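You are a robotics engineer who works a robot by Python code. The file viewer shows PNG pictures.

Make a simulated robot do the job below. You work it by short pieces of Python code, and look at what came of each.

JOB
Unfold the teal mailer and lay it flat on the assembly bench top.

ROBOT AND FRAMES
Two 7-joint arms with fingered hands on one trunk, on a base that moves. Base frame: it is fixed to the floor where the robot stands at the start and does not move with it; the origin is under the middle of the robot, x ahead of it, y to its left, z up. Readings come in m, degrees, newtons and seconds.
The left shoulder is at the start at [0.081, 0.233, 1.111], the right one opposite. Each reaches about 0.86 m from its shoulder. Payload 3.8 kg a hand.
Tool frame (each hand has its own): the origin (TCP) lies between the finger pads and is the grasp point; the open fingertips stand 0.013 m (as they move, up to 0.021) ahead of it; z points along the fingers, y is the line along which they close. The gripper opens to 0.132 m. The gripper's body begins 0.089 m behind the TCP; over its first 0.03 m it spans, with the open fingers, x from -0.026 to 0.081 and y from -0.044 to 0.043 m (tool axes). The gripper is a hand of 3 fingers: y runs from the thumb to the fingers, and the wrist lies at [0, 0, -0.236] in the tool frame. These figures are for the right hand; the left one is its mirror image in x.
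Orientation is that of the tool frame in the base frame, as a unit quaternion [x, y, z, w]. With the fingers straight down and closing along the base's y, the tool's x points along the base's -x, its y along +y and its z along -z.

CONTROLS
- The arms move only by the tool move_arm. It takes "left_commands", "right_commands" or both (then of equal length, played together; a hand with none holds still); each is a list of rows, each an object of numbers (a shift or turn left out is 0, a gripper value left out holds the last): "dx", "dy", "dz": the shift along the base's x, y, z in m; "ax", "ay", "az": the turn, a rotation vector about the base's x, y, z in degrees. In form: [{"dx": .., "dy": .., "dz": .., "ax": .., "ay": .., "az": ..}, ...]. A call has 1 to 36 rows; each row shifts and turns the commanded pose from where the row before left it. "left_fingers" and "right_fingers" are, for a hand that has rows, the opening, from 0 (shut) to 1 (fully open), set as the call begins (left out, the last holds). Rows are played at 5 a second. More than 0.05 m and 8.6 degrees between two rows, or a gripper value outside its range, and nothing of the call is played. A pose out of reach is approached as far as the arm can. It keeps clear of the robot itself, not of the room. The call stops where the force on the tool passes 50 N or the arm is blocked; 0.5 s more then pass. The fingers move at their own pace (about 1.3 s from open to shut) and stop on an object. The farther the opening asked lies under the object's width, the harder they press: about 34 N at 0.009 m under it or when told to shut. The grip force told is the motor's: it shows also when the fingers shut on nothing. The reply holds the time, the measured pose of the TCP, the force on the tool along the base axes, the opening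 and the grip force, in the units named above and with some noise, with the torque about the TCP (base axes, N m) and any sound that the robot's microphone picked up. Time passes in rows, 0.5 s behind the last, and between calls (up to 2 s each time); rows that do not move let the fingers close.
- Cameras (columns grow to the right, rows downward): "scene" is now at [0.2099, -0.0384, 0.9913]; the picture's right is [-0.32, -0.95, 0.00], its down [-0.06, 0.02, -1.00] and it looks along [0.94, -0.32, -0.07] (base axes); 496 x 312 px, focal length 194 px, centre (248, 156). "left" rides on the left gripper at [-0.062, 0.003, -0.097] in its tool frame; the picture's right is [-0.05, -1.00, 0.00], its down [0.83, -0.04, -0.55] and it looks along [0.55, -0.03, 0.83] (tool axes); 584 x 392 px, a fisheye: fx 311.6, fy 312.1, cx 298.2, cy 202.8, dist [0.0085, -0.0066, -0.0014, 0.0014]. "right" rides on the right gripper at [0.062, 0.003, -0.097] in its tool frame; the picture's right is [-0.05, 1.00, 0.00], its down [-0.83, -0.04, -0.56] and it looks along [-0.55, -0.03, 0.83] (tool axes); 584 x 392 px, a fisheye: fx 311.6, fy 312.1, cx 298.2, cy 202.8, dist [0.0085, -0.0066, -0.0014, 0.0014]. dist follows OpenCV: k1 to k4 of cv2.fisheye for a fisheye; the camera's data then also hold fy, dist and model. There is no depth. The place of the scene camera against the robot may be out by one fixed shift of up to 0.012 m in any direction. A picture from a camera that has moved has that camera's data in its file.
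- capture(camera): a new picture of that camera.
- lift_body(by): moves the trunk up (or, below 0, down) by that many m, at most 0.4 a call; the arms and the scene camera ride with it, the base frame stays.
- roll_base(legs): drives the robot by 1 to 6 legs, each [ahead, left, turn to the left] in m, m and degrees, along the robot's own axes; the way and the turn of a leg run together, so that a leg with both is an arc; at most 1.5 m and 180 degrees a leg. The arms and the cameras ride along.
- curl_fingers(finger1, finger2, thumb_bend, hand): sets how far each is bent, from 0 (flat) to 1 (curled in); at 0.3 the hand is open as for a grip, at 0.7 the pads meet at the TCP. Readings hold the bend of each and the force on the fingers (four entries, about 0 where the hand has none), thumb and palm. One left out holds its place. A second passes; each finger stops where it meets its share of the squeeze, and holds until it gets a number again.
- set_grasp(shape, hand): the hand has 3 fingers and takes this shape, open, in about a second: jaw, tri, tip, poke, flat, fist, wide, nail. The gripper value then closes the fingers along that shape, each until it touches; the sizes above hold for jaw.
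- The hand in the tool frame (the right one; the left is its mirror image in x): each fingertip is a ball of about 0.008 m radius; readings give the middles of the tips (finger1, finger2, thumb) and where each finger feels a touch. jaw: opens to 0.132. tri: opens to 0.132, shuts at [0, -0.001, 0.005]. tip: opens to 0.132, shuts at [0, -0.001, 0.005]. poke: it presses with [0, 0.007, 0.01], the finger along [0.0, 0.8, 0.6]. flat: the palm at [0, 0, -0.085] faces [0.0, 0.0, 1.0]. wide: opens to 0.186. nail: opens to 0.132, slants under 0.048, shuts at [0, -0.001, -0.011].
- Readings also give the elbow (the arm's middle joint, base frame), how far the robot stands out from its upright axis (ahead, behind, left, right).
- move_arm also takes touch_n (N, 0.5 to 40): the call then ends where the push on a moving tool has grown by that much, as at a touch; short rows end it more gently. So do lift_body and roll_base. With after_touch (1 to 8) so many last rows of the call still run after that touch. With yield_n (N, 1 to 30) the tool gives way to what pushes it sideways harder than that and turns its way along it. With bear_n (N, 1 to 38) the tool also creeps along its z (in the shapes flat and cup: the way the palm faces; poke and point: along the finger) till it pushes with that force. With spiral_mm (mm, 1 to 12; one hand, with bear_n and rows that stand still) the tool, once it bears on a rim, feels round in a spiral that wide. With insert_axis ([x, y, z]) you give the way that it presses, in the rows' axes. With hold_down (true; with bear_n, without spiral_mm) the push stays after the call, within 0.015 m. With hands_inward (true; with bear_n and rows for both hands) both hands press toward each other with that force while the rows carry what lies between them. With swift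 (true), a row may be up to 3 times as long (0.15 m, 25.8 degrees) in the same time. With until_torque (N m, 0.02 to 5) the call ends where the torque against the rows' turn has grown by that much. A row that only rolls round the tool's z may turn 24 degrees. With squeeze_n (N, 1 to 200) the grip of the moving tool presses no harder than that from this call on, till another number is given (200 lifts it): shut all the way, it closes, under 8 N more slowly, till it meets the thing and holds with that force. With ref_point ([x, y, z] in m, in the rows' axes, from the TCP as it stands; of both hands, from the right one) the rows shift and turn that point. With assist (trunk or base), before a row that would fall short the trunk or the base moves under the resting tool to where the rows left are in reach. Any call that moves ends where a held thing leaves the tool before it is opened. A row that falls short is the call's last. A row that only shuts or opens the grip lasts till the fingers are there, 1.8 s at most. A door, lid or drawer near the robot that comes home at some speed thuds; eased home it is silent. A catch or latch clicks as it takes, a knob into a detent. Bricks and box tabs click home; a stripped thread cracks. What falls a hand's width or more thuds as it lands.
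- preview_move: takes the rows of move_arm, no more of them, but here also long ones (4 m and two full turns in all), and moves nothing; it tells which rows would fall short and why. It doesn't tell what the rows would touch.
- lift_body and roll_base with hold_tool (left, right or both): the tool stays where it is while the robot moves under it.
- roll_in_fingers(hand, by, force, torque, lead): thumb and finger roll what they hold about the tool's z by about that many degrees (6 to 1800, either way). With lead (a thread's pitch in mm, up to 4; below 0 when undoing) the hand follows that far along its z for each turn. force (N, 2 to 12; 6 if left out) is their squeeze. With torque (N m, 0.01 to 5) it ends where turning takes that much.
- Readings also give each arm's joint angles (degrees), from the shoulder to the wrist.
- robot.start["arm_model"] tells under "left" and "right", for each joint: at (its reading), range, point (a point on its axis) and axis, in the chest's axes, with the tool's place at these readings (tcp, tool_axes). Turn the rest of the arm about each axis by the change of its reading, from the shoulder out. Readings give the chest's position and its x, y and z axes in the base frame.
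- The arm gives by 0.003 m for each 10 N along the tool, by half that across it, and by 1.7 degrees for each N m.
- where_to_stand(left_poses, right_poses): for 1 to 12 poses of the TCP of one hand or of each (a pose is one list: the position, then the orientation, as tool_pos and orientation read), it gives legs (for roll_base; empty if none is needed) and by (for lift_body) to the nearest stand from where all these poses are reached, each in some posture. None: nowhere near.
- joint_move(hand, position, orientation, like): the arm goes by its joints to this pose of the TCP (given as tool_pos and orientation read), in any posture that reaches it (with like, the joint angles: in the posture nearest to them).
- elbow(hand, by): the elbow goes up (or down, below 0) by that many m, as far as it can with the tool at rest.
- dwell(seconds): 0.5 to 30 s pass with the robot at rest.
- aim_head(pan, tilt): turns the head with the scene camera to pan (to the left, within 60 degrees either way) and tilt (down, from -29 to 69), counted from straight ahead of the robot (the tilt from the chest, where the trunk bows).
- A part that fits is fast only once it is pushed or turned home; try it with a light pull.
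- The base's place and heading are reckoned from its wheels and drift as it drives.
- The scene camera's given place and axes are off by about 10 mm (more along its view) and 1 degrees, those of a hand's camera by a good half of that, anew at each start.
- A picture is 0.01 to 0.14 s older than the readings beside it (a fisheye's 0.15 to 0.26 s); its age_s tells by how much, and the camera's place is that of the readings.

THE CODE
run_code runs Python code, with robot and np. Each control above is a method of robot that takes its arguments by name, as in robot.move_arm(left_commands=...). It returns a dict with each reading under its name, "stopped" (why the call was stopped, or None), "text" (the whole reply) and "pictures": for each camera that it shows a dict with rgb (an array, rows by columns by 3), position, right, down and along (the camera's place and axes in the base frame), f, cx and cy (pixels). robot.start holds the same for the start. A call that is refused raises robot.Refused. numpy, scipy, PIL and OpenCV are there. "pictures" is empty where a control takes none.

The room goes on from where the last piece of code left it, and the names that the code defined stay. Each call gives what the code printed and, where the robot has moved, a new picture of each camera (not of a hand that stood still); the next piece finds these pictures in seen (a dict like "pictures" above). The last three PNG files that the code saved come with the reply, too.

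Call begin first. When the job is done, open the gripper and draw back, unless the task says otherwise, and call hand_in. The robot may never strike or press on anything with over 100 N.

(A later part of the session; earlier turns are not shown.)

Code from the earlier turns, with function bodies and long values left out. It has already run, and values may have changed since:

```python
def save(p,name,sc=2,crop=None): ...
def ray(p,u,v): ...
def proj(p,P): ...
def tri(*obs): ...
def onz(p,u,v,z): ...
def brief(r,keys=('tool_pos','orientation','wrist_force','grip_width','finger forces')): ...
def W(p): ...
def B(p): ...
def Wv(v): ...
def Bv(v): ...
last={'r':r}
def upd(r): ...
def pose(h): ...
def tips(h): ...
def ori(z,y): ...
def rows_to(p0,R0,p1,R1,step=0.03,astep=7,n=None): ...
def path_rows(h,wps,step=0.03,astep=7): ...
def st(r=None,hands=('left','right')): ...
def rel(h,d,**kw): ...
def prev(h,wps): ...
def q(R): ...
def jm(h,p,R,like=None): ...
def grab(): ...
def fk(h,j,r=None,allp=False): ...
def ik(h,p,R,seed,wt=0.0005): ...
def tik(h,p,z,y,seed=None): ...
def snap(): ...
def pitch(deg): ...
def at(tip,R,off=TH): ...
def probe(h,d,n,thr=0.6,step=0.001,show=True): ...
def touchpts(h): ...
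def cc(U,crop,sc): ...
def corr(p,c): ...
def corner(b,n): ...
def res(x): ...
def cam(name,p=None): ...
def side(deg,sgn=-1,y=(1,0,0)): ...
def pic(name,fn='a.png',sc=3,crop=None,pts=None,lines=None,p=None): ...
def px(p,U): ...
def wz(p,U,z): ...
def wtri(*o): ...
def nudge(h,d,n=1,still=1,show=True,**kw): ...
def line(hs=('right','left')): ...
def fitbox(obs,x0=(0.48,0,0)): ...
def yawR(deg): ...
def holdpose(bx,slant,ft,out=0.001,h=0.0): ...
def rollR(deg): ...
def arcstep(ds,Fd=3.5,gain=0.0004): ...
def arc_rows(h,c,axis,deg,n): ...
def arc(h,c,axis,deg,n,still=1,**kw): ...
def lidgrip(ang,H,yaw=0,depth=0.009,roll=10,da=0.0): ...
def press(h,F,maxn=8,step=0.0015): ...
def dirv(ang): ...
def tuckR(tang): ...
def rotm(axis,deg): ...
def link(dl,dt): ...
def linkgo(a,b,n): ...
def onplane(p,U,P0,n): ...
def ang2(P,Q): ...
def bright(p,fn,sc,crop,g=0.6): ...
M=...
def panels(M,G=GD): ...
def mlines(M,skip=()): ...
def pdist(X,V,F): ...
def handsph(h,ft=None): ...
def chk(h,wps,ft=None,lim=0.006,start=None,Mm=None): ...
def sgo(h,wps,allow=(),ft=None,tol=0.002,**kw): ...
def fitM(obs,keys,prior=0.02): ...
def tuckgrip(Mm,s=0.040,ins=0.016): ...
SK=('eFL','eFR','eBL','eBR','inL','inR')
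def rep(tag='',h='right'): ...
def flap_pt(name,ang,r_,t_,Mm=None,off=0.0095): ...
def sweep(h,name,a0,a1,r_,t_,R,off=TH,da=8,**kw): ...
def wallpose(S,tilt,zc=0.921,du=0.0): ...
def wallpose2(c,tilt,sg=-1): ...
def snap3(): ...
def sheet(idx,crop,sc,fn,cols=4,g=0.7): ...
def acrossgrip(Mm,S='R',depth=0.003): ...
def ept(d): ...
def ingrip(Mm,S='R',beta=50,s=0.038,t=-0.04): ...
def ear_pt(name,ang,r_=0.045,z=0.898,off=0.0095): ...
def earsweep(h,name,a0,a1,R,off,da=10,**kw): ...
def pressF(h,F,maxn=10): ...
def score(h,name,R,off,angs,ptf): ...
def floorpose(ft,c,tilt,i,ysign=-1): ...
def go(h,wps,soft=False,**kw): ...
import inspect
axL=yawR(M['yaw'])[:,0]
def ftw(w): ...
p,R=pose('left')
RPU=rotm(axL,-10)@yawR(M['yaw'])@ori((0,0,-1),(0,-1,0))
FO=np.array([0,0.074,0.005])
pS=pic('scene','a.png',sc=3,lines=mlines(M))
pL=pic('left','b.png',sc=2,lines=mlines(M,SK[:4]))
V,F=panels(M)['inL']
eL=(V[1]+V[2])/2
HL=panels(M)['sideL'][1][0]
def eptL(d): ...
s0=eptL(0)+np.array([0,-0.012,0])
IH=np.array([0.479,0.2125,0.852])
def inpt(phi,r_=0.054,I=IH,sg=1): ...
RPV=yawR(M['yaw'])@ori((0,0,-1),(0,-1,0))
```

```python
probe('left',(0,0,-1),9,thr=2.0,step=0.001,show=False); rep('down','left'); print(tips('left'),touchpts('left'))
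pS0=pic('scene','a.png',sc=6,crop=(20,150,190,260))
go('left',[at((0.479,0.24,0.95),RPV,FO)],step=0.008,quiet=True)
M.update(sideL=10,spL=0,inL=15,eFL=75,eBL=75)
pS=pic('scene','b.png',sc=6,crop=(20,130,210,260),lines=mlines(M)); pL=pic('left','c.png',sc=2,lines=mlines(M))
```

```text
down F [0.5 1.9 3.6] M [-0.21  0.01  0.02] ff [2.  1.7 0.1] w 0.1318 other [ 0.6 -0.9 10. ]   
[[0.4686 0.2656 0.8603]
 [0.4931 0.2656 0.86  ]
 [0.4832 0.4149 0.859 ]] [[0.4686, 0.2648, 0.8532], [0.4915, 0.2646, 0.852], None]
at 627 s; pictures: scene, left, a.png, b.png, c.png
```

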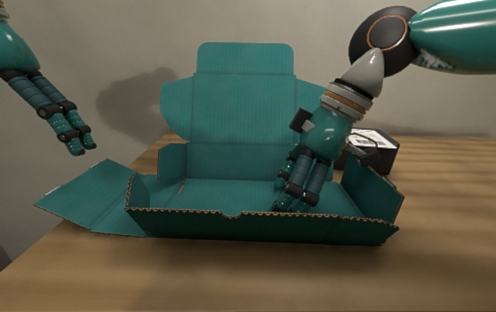

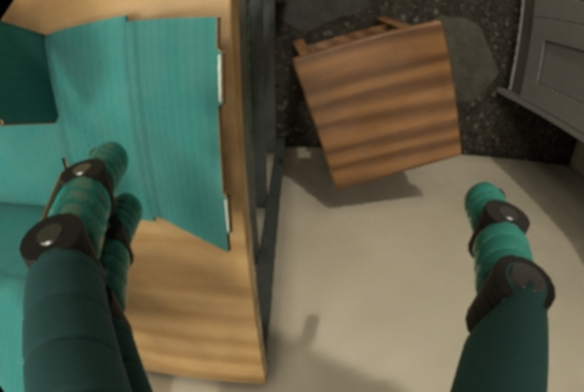

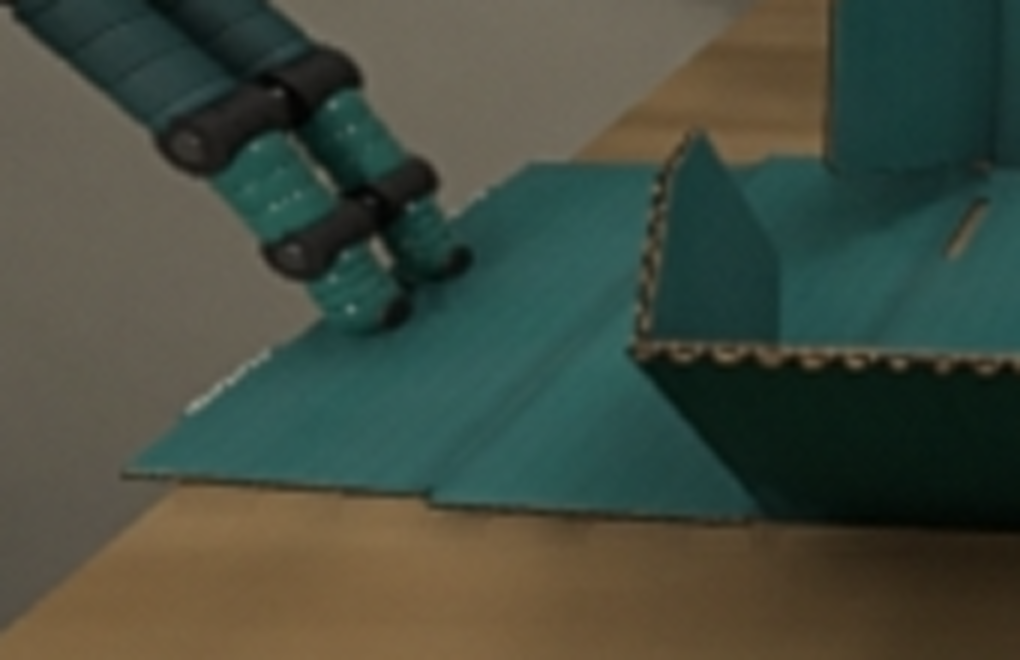

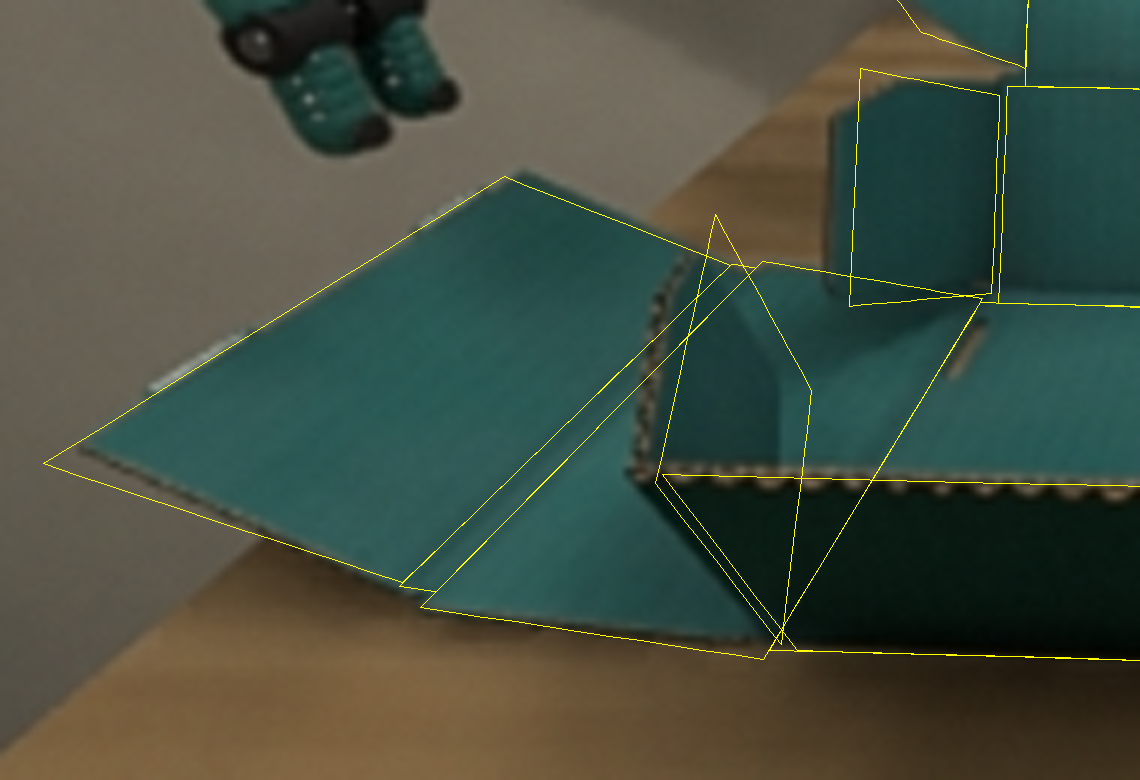

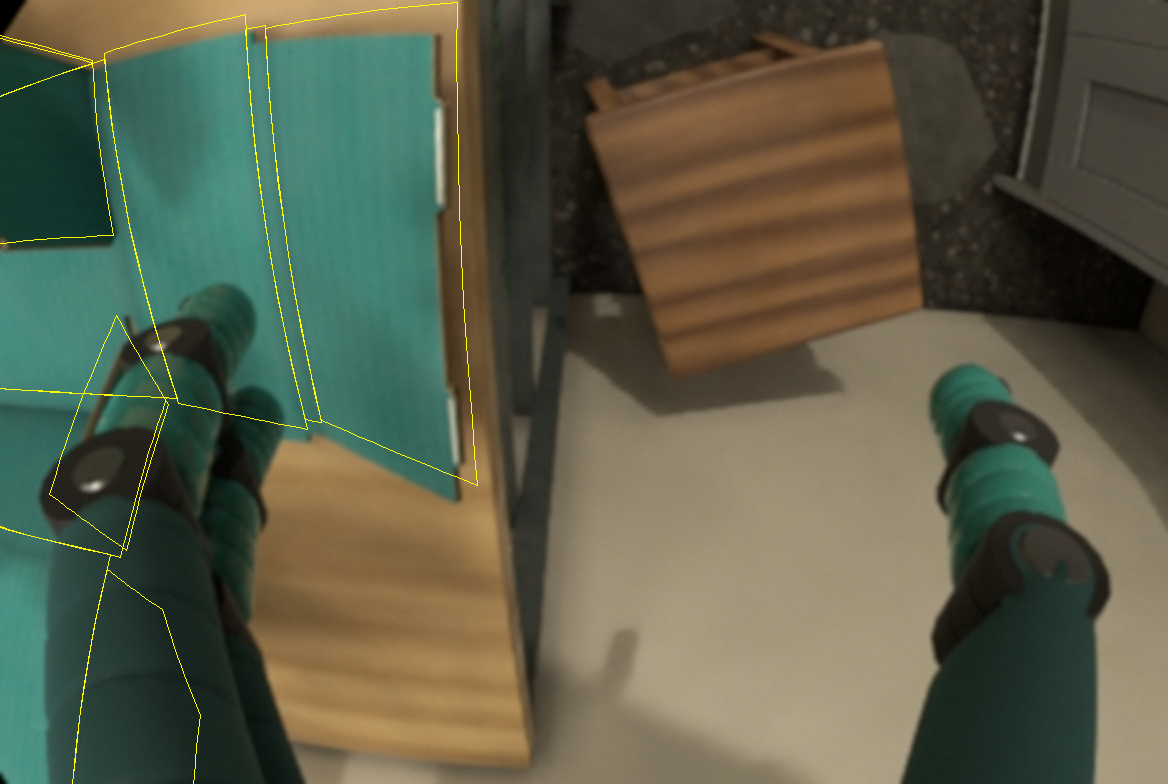

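```python
go('left',[((0.479,0.262,0.97),RPV)],quiet=True,fingers=0.9)
pL=cam('left'); pic('left','b.png',sc=2,p=pL)
pS=pic('scene','a.png',sc=3)
```

```text
at 628 s; pictures: scene, left, b.png, a.png
```

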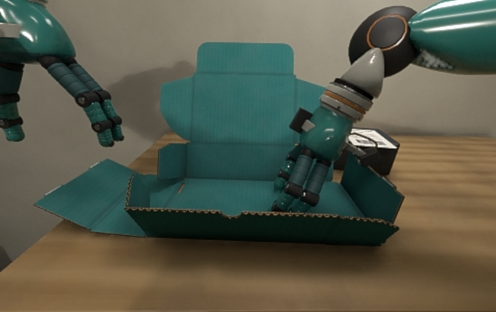

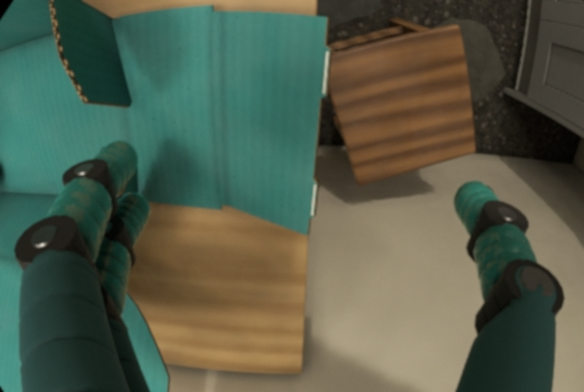

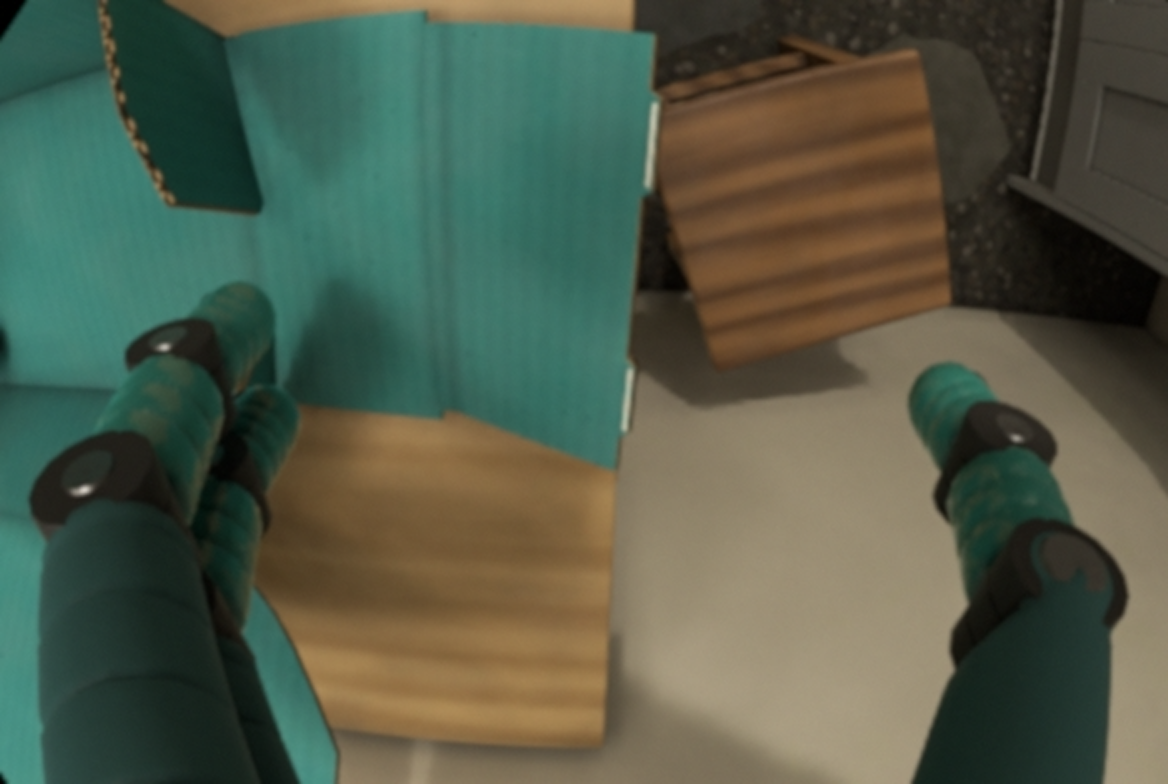

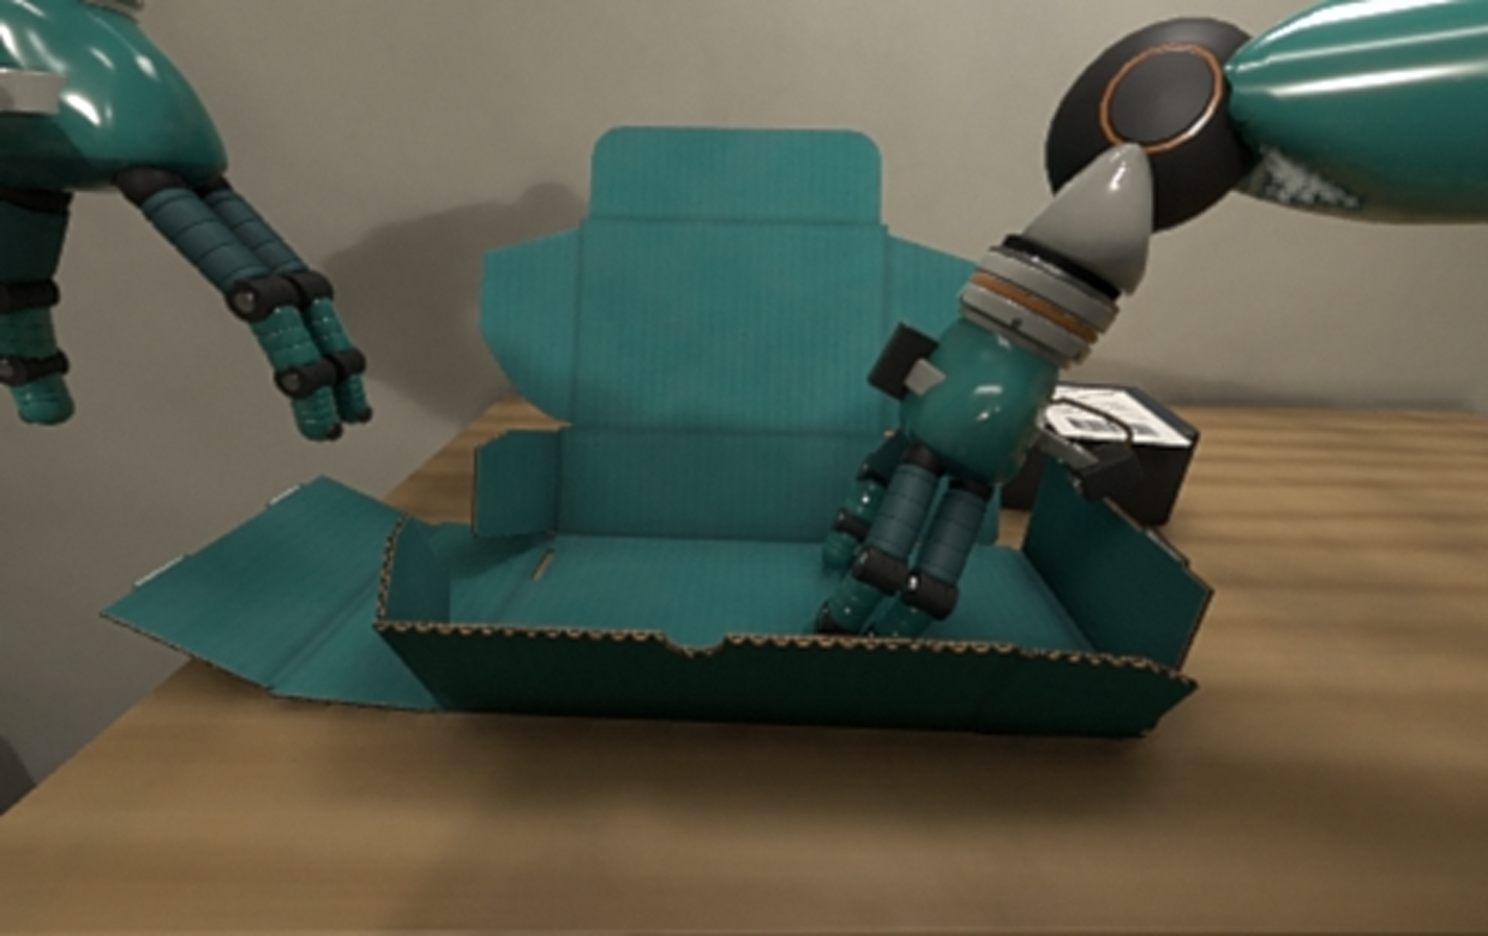

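```python
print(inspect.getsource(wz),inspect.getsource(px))
for U in [(635,10),(616,500),(610,620),(603,744),(345,730)]: print('L',wz(pL,U,0.85).round(4))
for U in [(2,815),(100,737),(185,665),(390,495),(497,402)]: print('S',wz(pS,U,0.85).round(4))
for U in [(425,11),(443,418),(228,38),(446,23),(449,410)]: print('side',wz(pL,U,0.858).round(4))
M.update(sideL=6,inL=22)
fitM([(pL,'sideL',2,(425,11)),(pL,'sideL',1,(443,418)),(pL,'inL',2,(655,35)),(pL,'inL',1,(616,469)),(pS,'inL',2,(101,612)),(pS,'inL',1,(323,475)),(pS,'sideL',2,(272,695)),(pS,'sideL',3,(440,712))],['a','l','yaw','sideL','inL'])
```

```text
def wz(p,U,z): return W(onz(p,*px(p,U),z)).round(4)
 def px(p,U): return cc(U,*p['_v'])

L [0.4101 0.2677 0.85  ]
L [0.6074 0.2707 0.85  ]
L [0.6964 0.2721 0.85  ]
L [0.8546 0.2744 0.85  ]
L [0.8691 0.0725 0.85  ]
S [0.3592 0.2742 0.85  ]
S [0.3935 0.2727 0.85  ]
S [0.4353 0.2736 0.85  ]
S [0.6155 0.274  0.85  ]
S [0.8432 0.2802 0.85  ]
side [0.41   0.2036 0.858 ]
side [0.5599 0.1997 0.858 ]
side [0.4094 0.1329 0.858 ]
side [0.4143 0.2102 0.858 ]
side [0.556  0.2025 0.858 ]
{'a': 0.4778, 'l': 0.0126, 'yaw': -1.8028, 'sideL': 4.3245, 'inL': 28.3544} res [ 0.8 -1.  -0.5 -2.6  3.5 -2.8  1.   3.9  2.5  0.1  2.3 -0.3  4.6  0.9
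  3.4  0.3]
at 628 s; pictures: none, as the robot has not moved
```

```python
def slide(h,d,dyaw=0,c=None,n=None,**kw):
    """slide the blank under hand h: rotate by dyaw about c, shift by d; updates M"""
    c=np.array([M['a'],M['l'],0]) if c is None else np.array([c[0],c[1],0.]); d=np.array([d[0],d[1],0.])
    p,R=pose(h); n=n or int(max(2,np.linalg.norm(d)/0.005,abs(dyaw)/2))
    rows=[];p0,R0=p,R
    for s in np.linspace(0,1,n+1)[1:]:
        Q=yawR(dyaw*s); p1=c+Q@(p-c)+d*s; R1=Q@R; rows+=rows_to(p0,R0,p1,R1,n=1); p0,R0=p1,R1
    assert len(rows)<=35
    pv=robot.preview_move(**{h+'_commands':rows})['text']
    assert 'every row is in reach' in pv,pv
    r=upd(robot.move_arm(**{h+'_commands':rows+[{}]},**kw))
    m=c+yawR(dyaw)@(np.array([M['a'],M['l'],0])-c)+d; M.update(a=round(m[0],4),l=round(m[1],4),yaw=round(M['yaw']+dyaw,2))
    rep('slide',h); return r
go('left',[((0.479,0.262,0.985),RPV)],quiet=True)
slide('right',(0,0.062),2.3,c=(0.485,0.20))
pL=pic('left','b.png',sc=2,lines=mlines(M,SK[:4])); pS=pic('scene','a.png',sc=3,lines=mlines(M,SK[:4]))
```

```text
slide F [-0.2 -3.1 10.2] M [-0.12 -0.1  -0.02] ff [4.1 0.1 6.1] w 0.0702 other [-0.2  0.7 -0.1]
at 631 s; pictures: scene, right, left, b.png, a.png
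```

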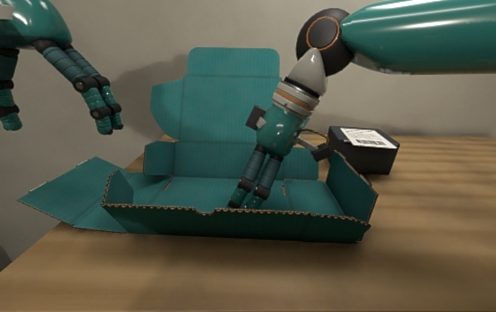

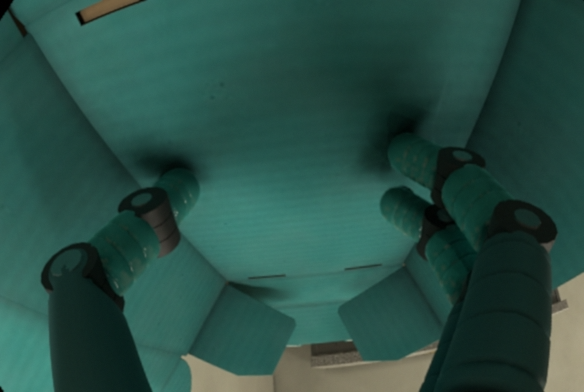

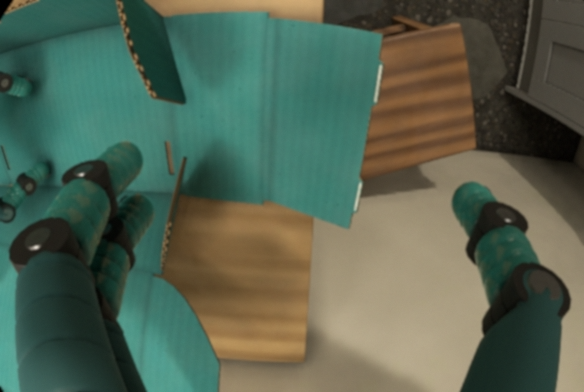

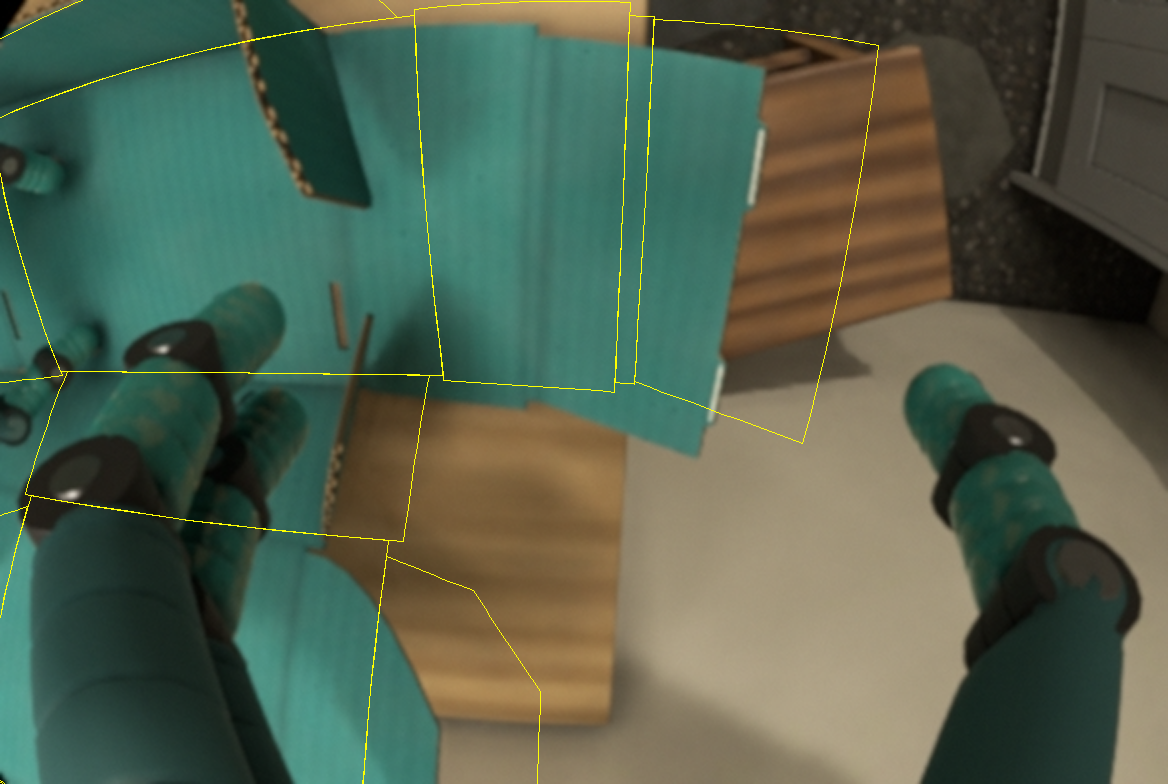

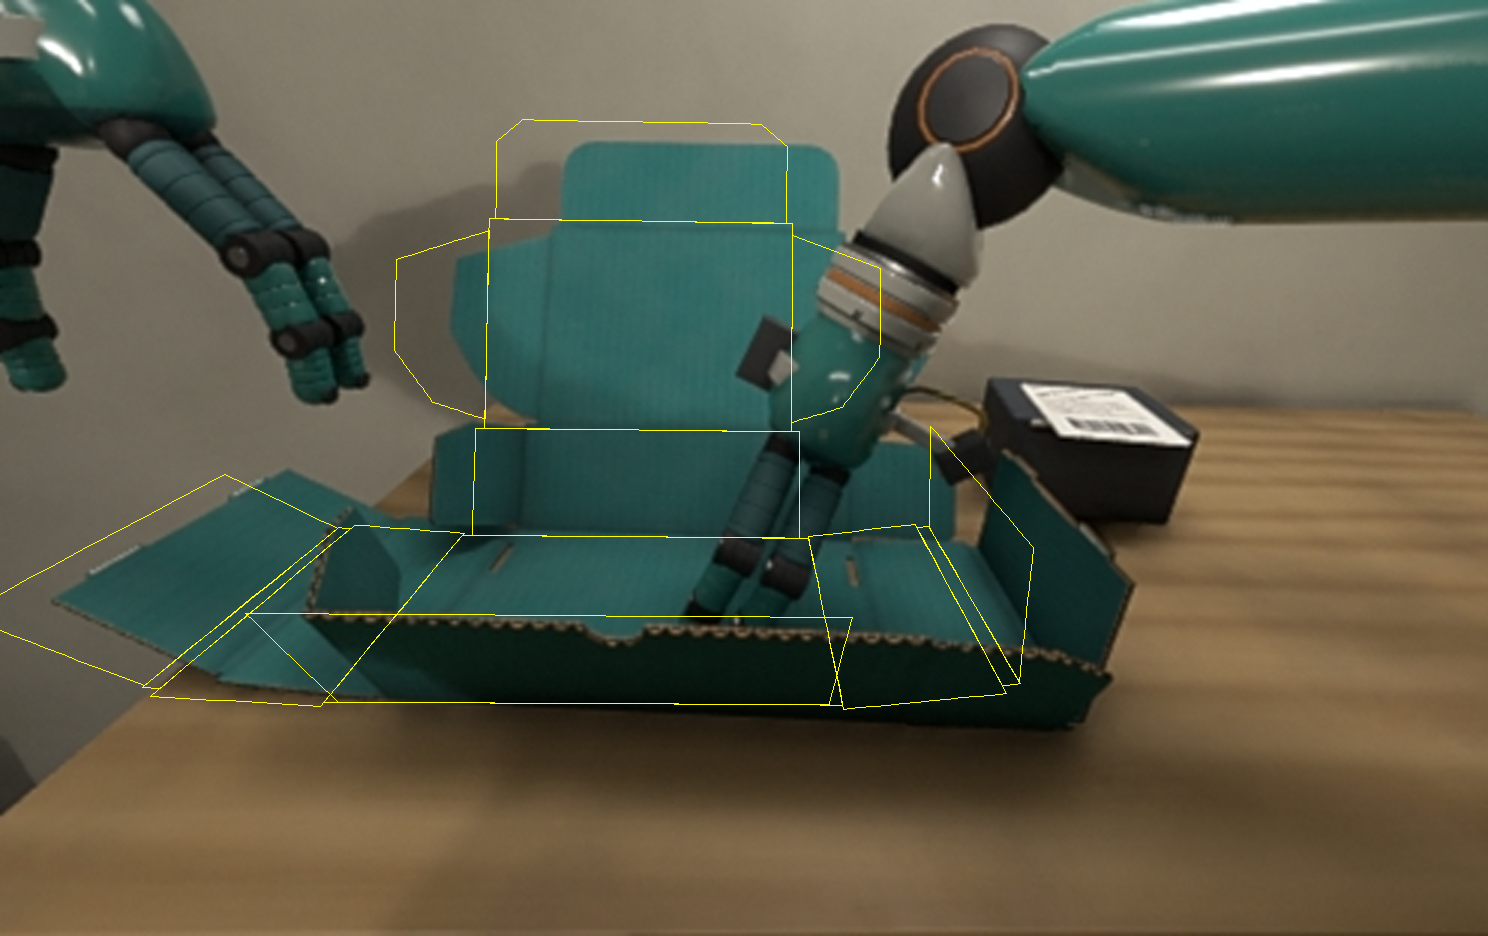

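```python
M.update(l=0.043,yaw=-2)
fitM([(pL,'sideL',2,(536,24)),(pL,'sideL',1,(528,408)),(pL,'inL',2,(765,70)),(pL,'inL',1,(700,457)),(pS,'inL',2,(54,601)),(pS,'inL',1,(288,469)),(pS,'sideL',2,(219,681)),(pS,'tuck',(2,3),(700,144)),(pS,'front',(1,2),(400,617)),(pS,'front',(1,2),(850,637))],['a','l','yaw','inL','back','front'])
T=tips('right'); c=(T[0]+T[2])/2; axr=(T[2]-T[0])/np.linalg.norm(T[2]-T[0]); print(c,axr)
arc('right',c,axr,-14,5); pressF('right',12)
p0=cam('left')
for i in range(3):
    slide('right',(0,0.005),0,n=2)
pL=pic('left','b.png',sc=2,lines=mlines(M,SK[:4]))
```

```text
{'a': 0.4847, 'l': 0.0411, 'yaw': -1.9994, 'inL': 27.8741, 'back': 57.4655, 'front': 67.8245} res [-0.2 -0.4 -1.2 -1.8  3.9 -2.7  1.2  3.2  1.9 -0.   1.9  0.   5.   1.
 -0.  -0.6  0.6]
[0.4866 0.0065 0.8635] [0.9994 0.0287 0.0176]
right press 13.0 [[0.4393, 0.0039, 0.8528], None, [0.5356, 0.0065, 0.8525]]
slide F [-0.4 -6.  14.1] M [-0.2   0.05  0.04] ff [7.4 0.  6.4] w 0.07 other [0.9 0.4 0.4]   
slide F [ 0.7 -3.1 10.6] M [-0.13  0.04  0.02] ff [6.1 0.1 4.3] w 0.0705 other [-0.  -0.3 -0.2]   
slide F [-0.6 -4.7 13.1] M [-0.19  0.07  0.04] ff [7.3 0.  5.6] w 0.0704 other [-0.2 -0.1  0.1]
at 637 s; pictures: scene, right, b.png
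```

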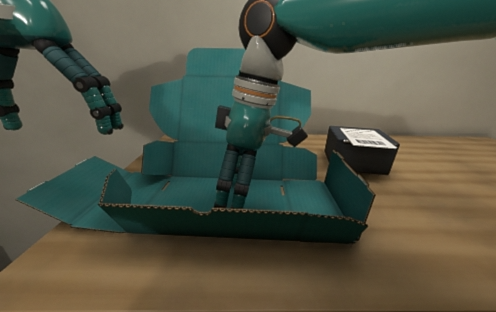

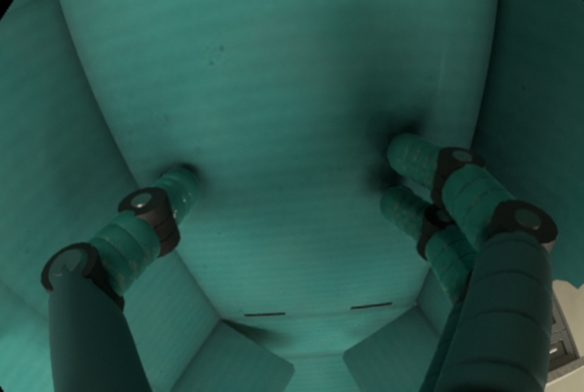

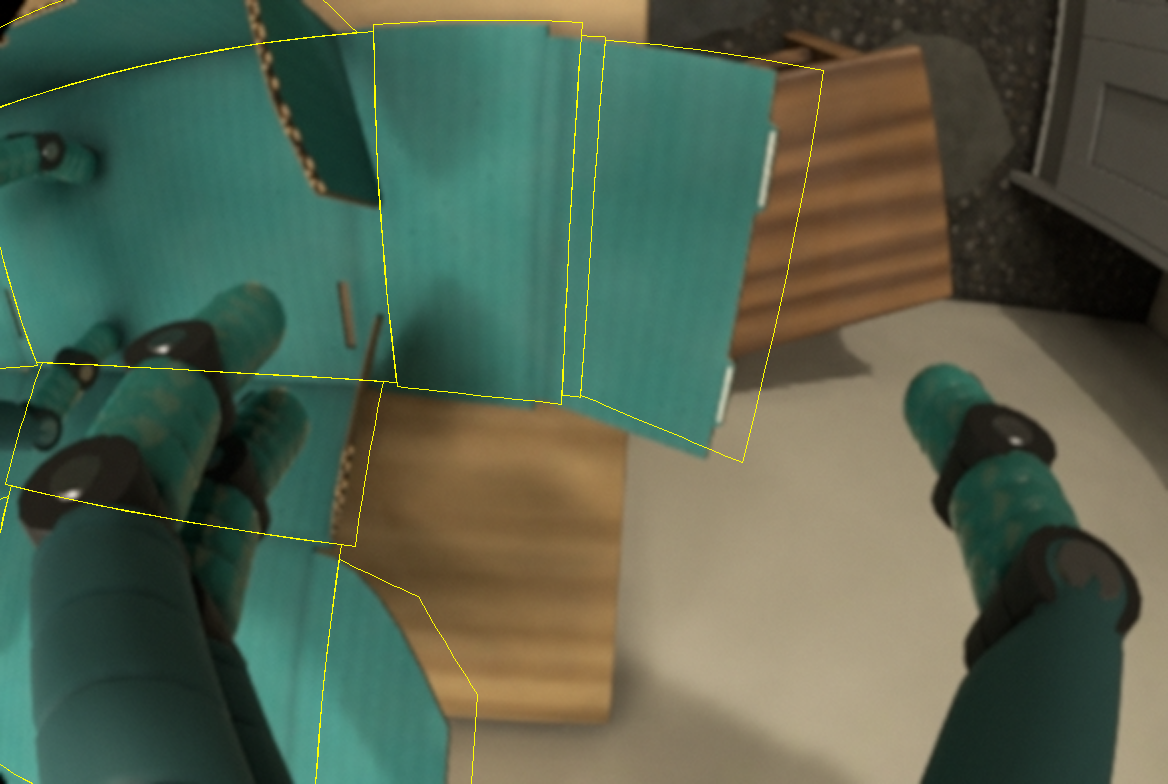

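```python
M.update(l=0.045)
fitM([(pL,'sideL',2,(548,24)),(pL,'sideL',1,(533,408)),(pL,'inL',2,(777,72)),(pL,'inL',1,(708,457))],['a','l','yaw'])
M.update(eFL=70,eBL=62)
tp=np.array([M['a']+0.008,M['l']+0.168,0.866])
w=[at(tp+[0,0,0.06],RPV,FO),at(tp+[0,0,0.002],RPV,FO)]
print(chk('left',w,ft=ftw(1.0),lim=0.015))
sgo('left',w,fingers=1.0,ft=ftw(1.0),allow=('sideL',),step=0.012,quiet=True)
probe('left',(0,0,-1),12,thr=2.5,step=0.001,show=False); pressF('left',6)
nudge('right',(0,0,0.008),n=2,show=False)
pL0=cam('left')
slide('left',(0,0.010),0,n=3)
pL=pic('left','b.png',sc=2,lines=mlines(M,SK[:4])); pS=pic('scene','a.png',sc=3,lines=mlines(M,SK[:4]))
```

```text
{'a': 0.4857, 'l': 0.0437, 'yaw': -2.0406} res [-2.1  0.7 -0.6 -1.3  2.2 -1.8  0.4  3.7]
{'sideL': (0.0031, 'tip1', 'wp1 1.00'), 'spL': (0.014, 'tip1', 'wp1 1.00'), 'bench': (0.01, 'tip0', 'wp1 1.00')}
near {'sideL': (0.0031, 'tip1', 'wp1 1.00')}
left press 6.4 [[0.4824, 0.2124, 0.8543], [0.5058, 0.2119, 0.8533], None]
slide F [-0.9 -2.9  5.5] M [-0.45  0.02 -0.05] ff [2.8 2.4 0. ] w 0.1319 other [1.  0.8 2.1]
at 651 s; pictures: scene, left, b.png, a.png
```

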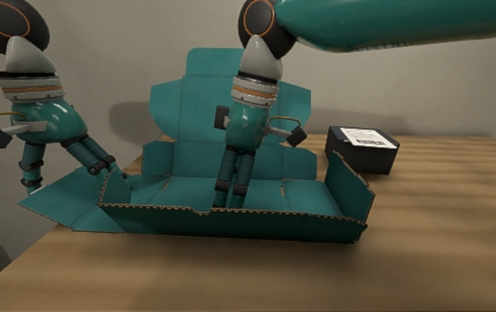

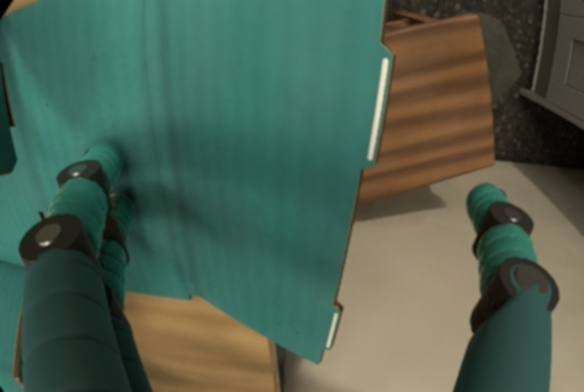

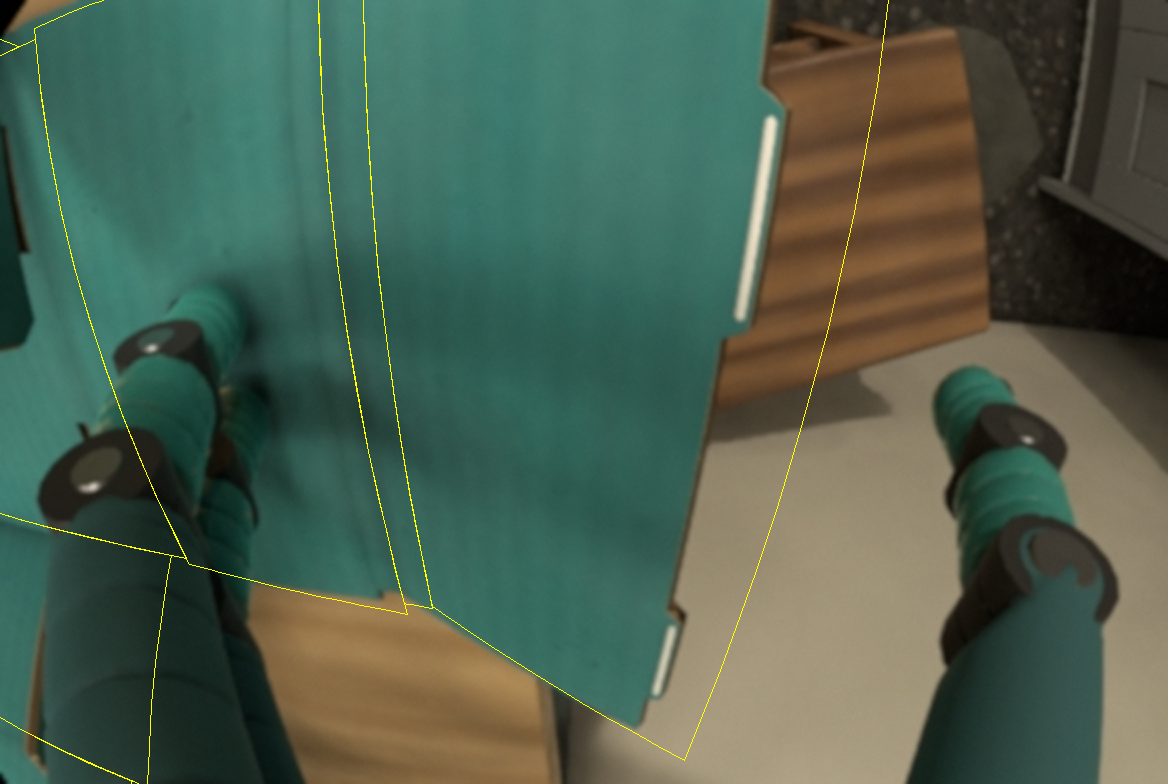

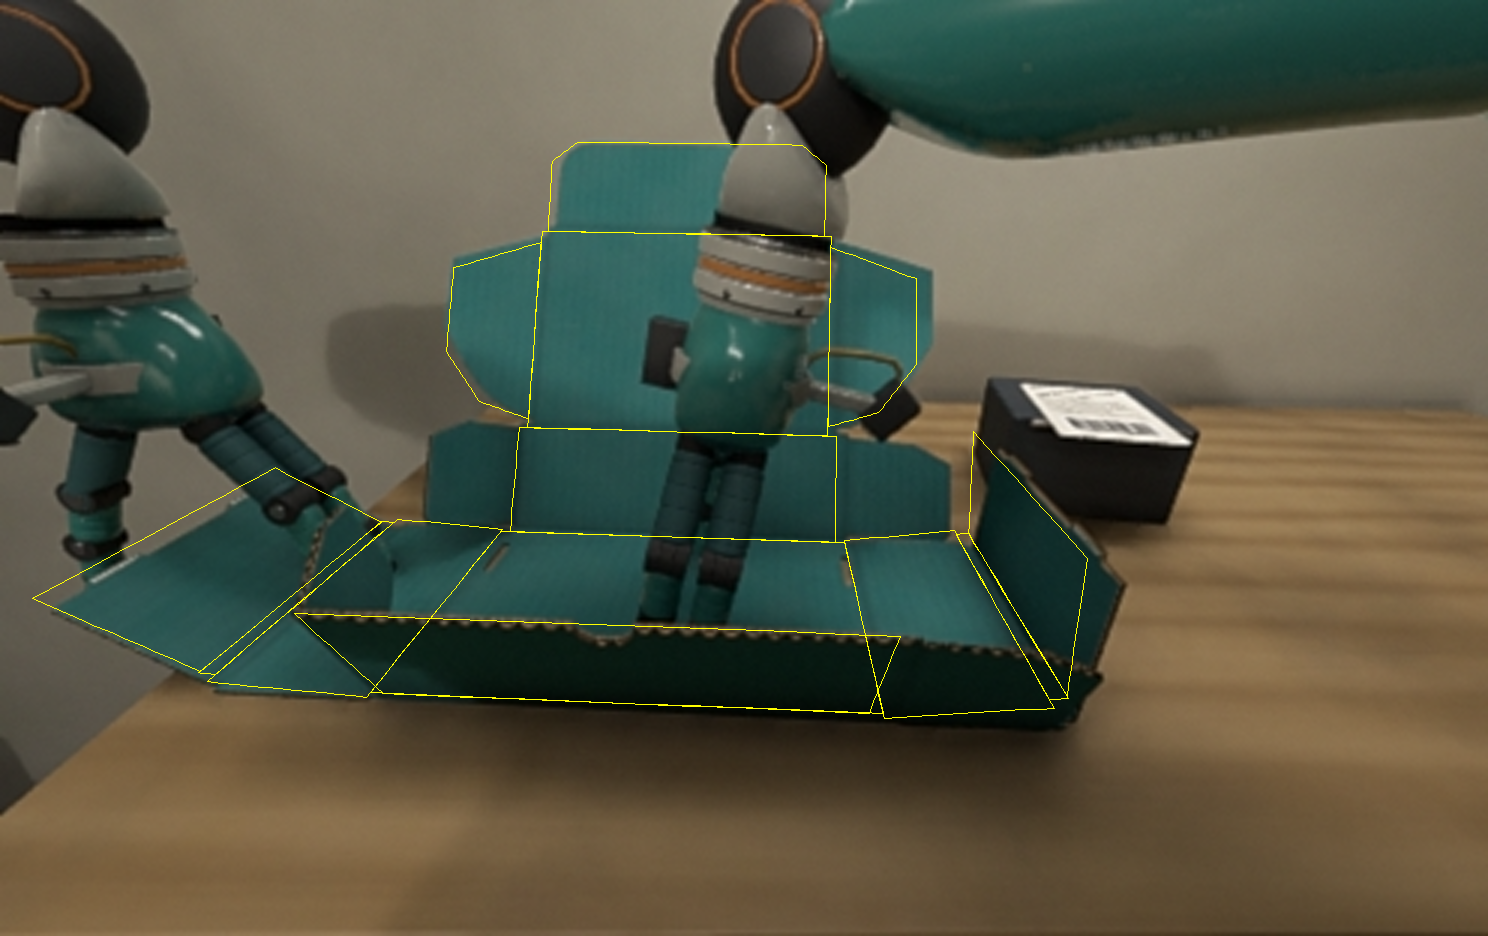

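```python
M['l']-=0.010
nudge('right',(0,0,0.015),n=3,show=False); rep('r','right')
pressF('left',5)
pa=cam('scene')
slide('left',(0,0.006),0,n=3)
pb=cam('scene')
ims=[p_['rgb'][130:260,10:400] for p_ in (pa,pb)]; save(np.vstack(ims),'a.png',3.5)
pL=pic('left','b.png',sc=2,lines=mlines(M,SK[:4]))
```

```text
r F [ 0.  -0.2  0. ] M [0.01 0.01 0.  ] ff [0.1 0.  0. ] w 0.073 other [-0.1 -0.6  6. ]   
left press 5.2 [[0.4839, 0.2208, 0.8518], [0.5082, 0.2195, 0.851], None]
slide F [-0.2 -1.4  5.8] M [-0.36 -0.   -0.02] ff [1.9 3.2 0.1] w 0.1317 other [ 0.3 -0.4  0.3]
at 655 s; pictures: scene, right, left, a.png, b.png
```

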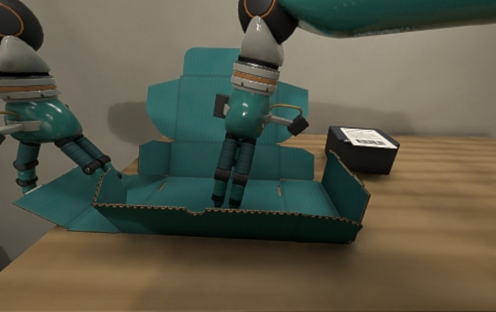

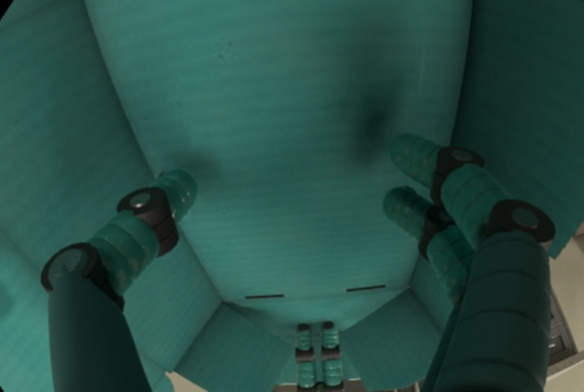

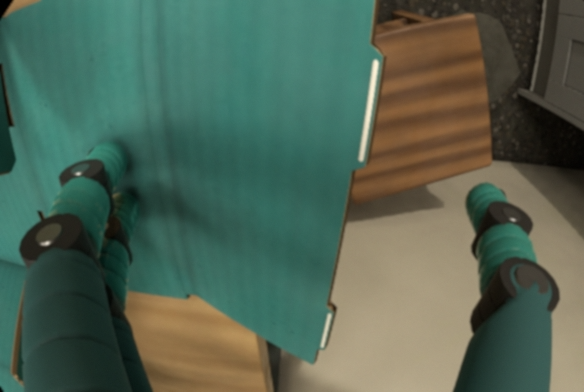

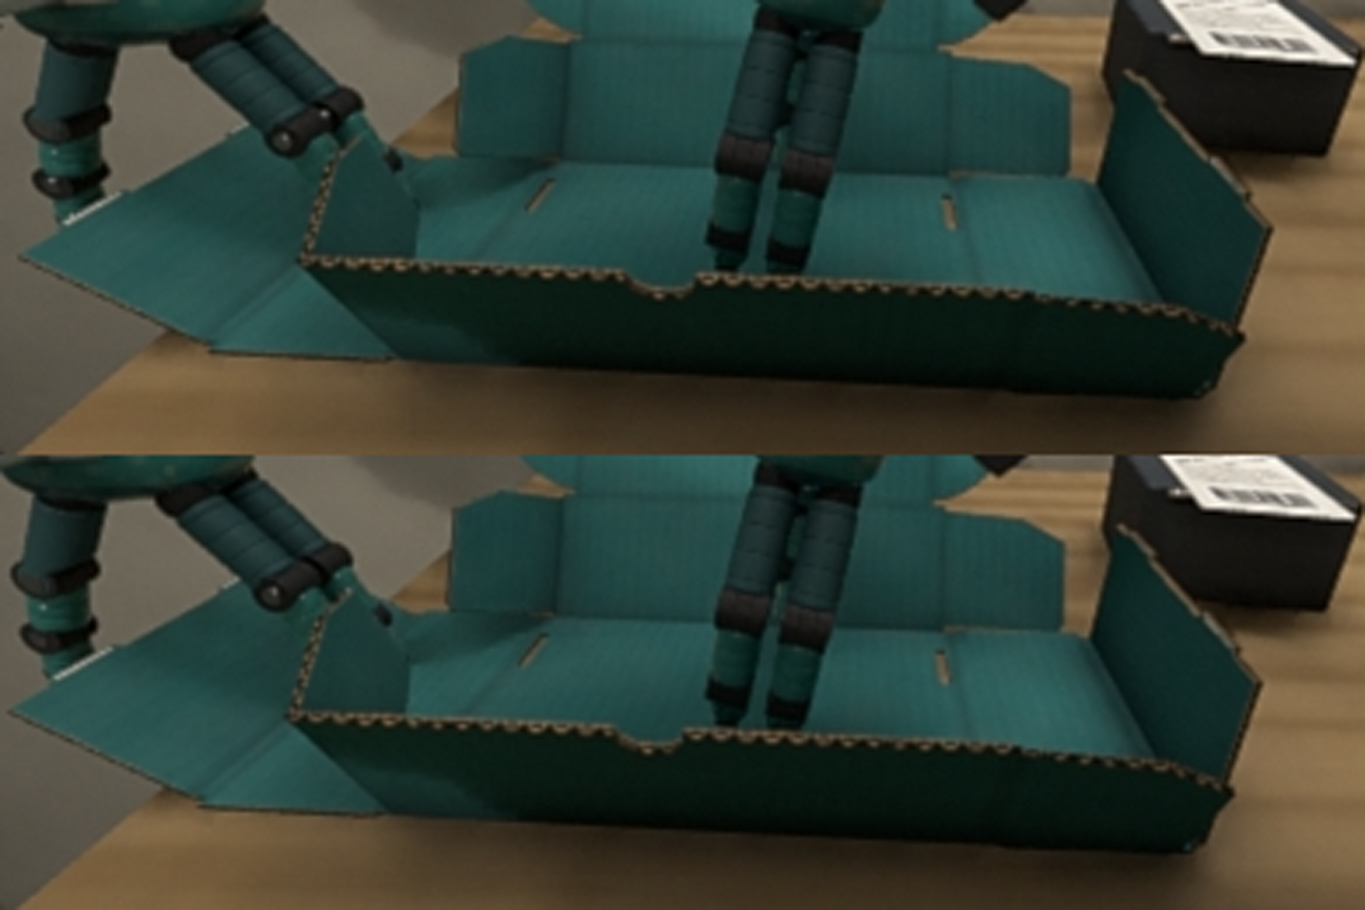

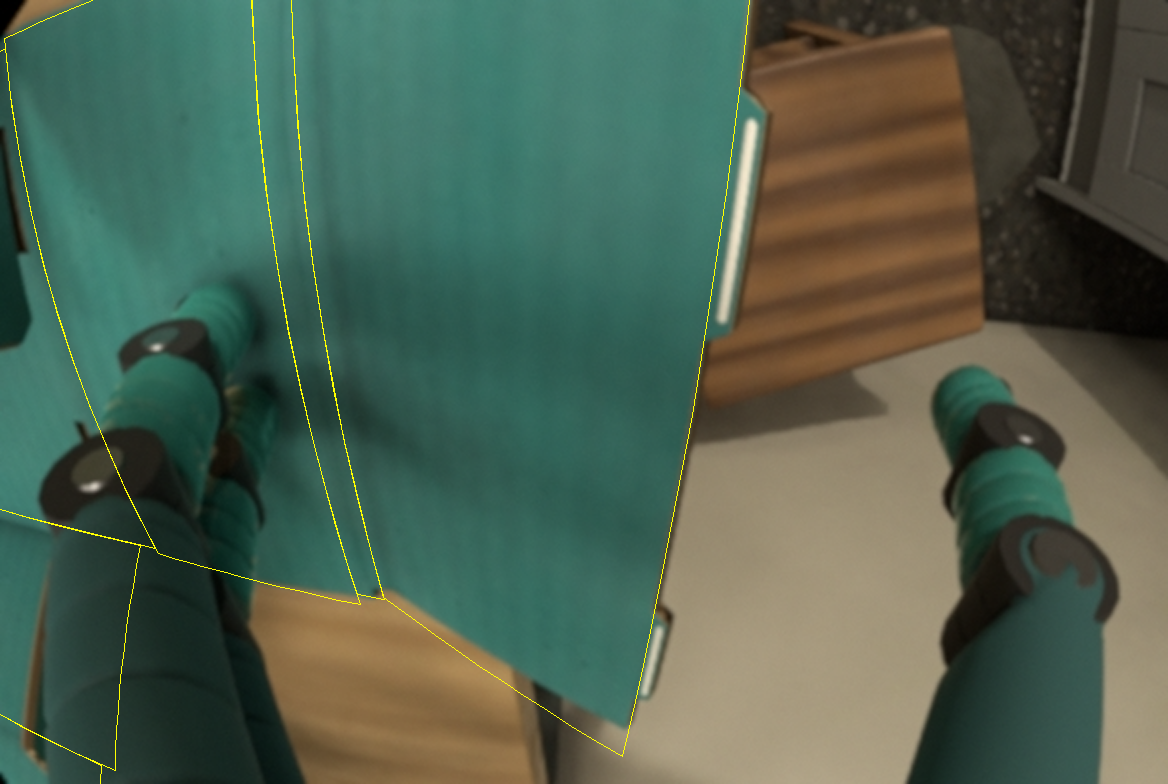

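```python
print(wz(pL,(380,596),0.853),wz(pL,(520,720),0.85),wz(pL,(526,780),0.85), tips('left'))
cs=wz(pL,(380,596),0.853)
slide('left',(0,0.012),1.5,c=tips('left')[:2].mean(0),n=5); pressF('left',5)
pL=pic('left','b.png',sc=2,lines=mlines(M,SK[:4])); pS=pic('scene','a.png',sc=6,crop=(0,140,180,260),lines=mlines(M,SK[:4]))
```

```text
[0.5673 0.2404 0.853 ] [0.6378 0.2735 0.85  ] [0.6959 0.2717 0.85  ] [[0.482  0.2245 0.8597]
 [0.5063 0.2242 0.8596]
 [0.498  0.3741 0.8592]]
slide F [-1.  -2.5  5.7] M [-0.43  0.01 -0.06] ff [3.1 2.6 0. ] w 0.1315 other [-0.4  0.3  0.3]   
left press 6.2 [[0.4825, 0.2376, 0.8536], [0.5064, 0.2379, 0.8539], None]
at 657 s; pictures: scene, left, b.png, a.png
```

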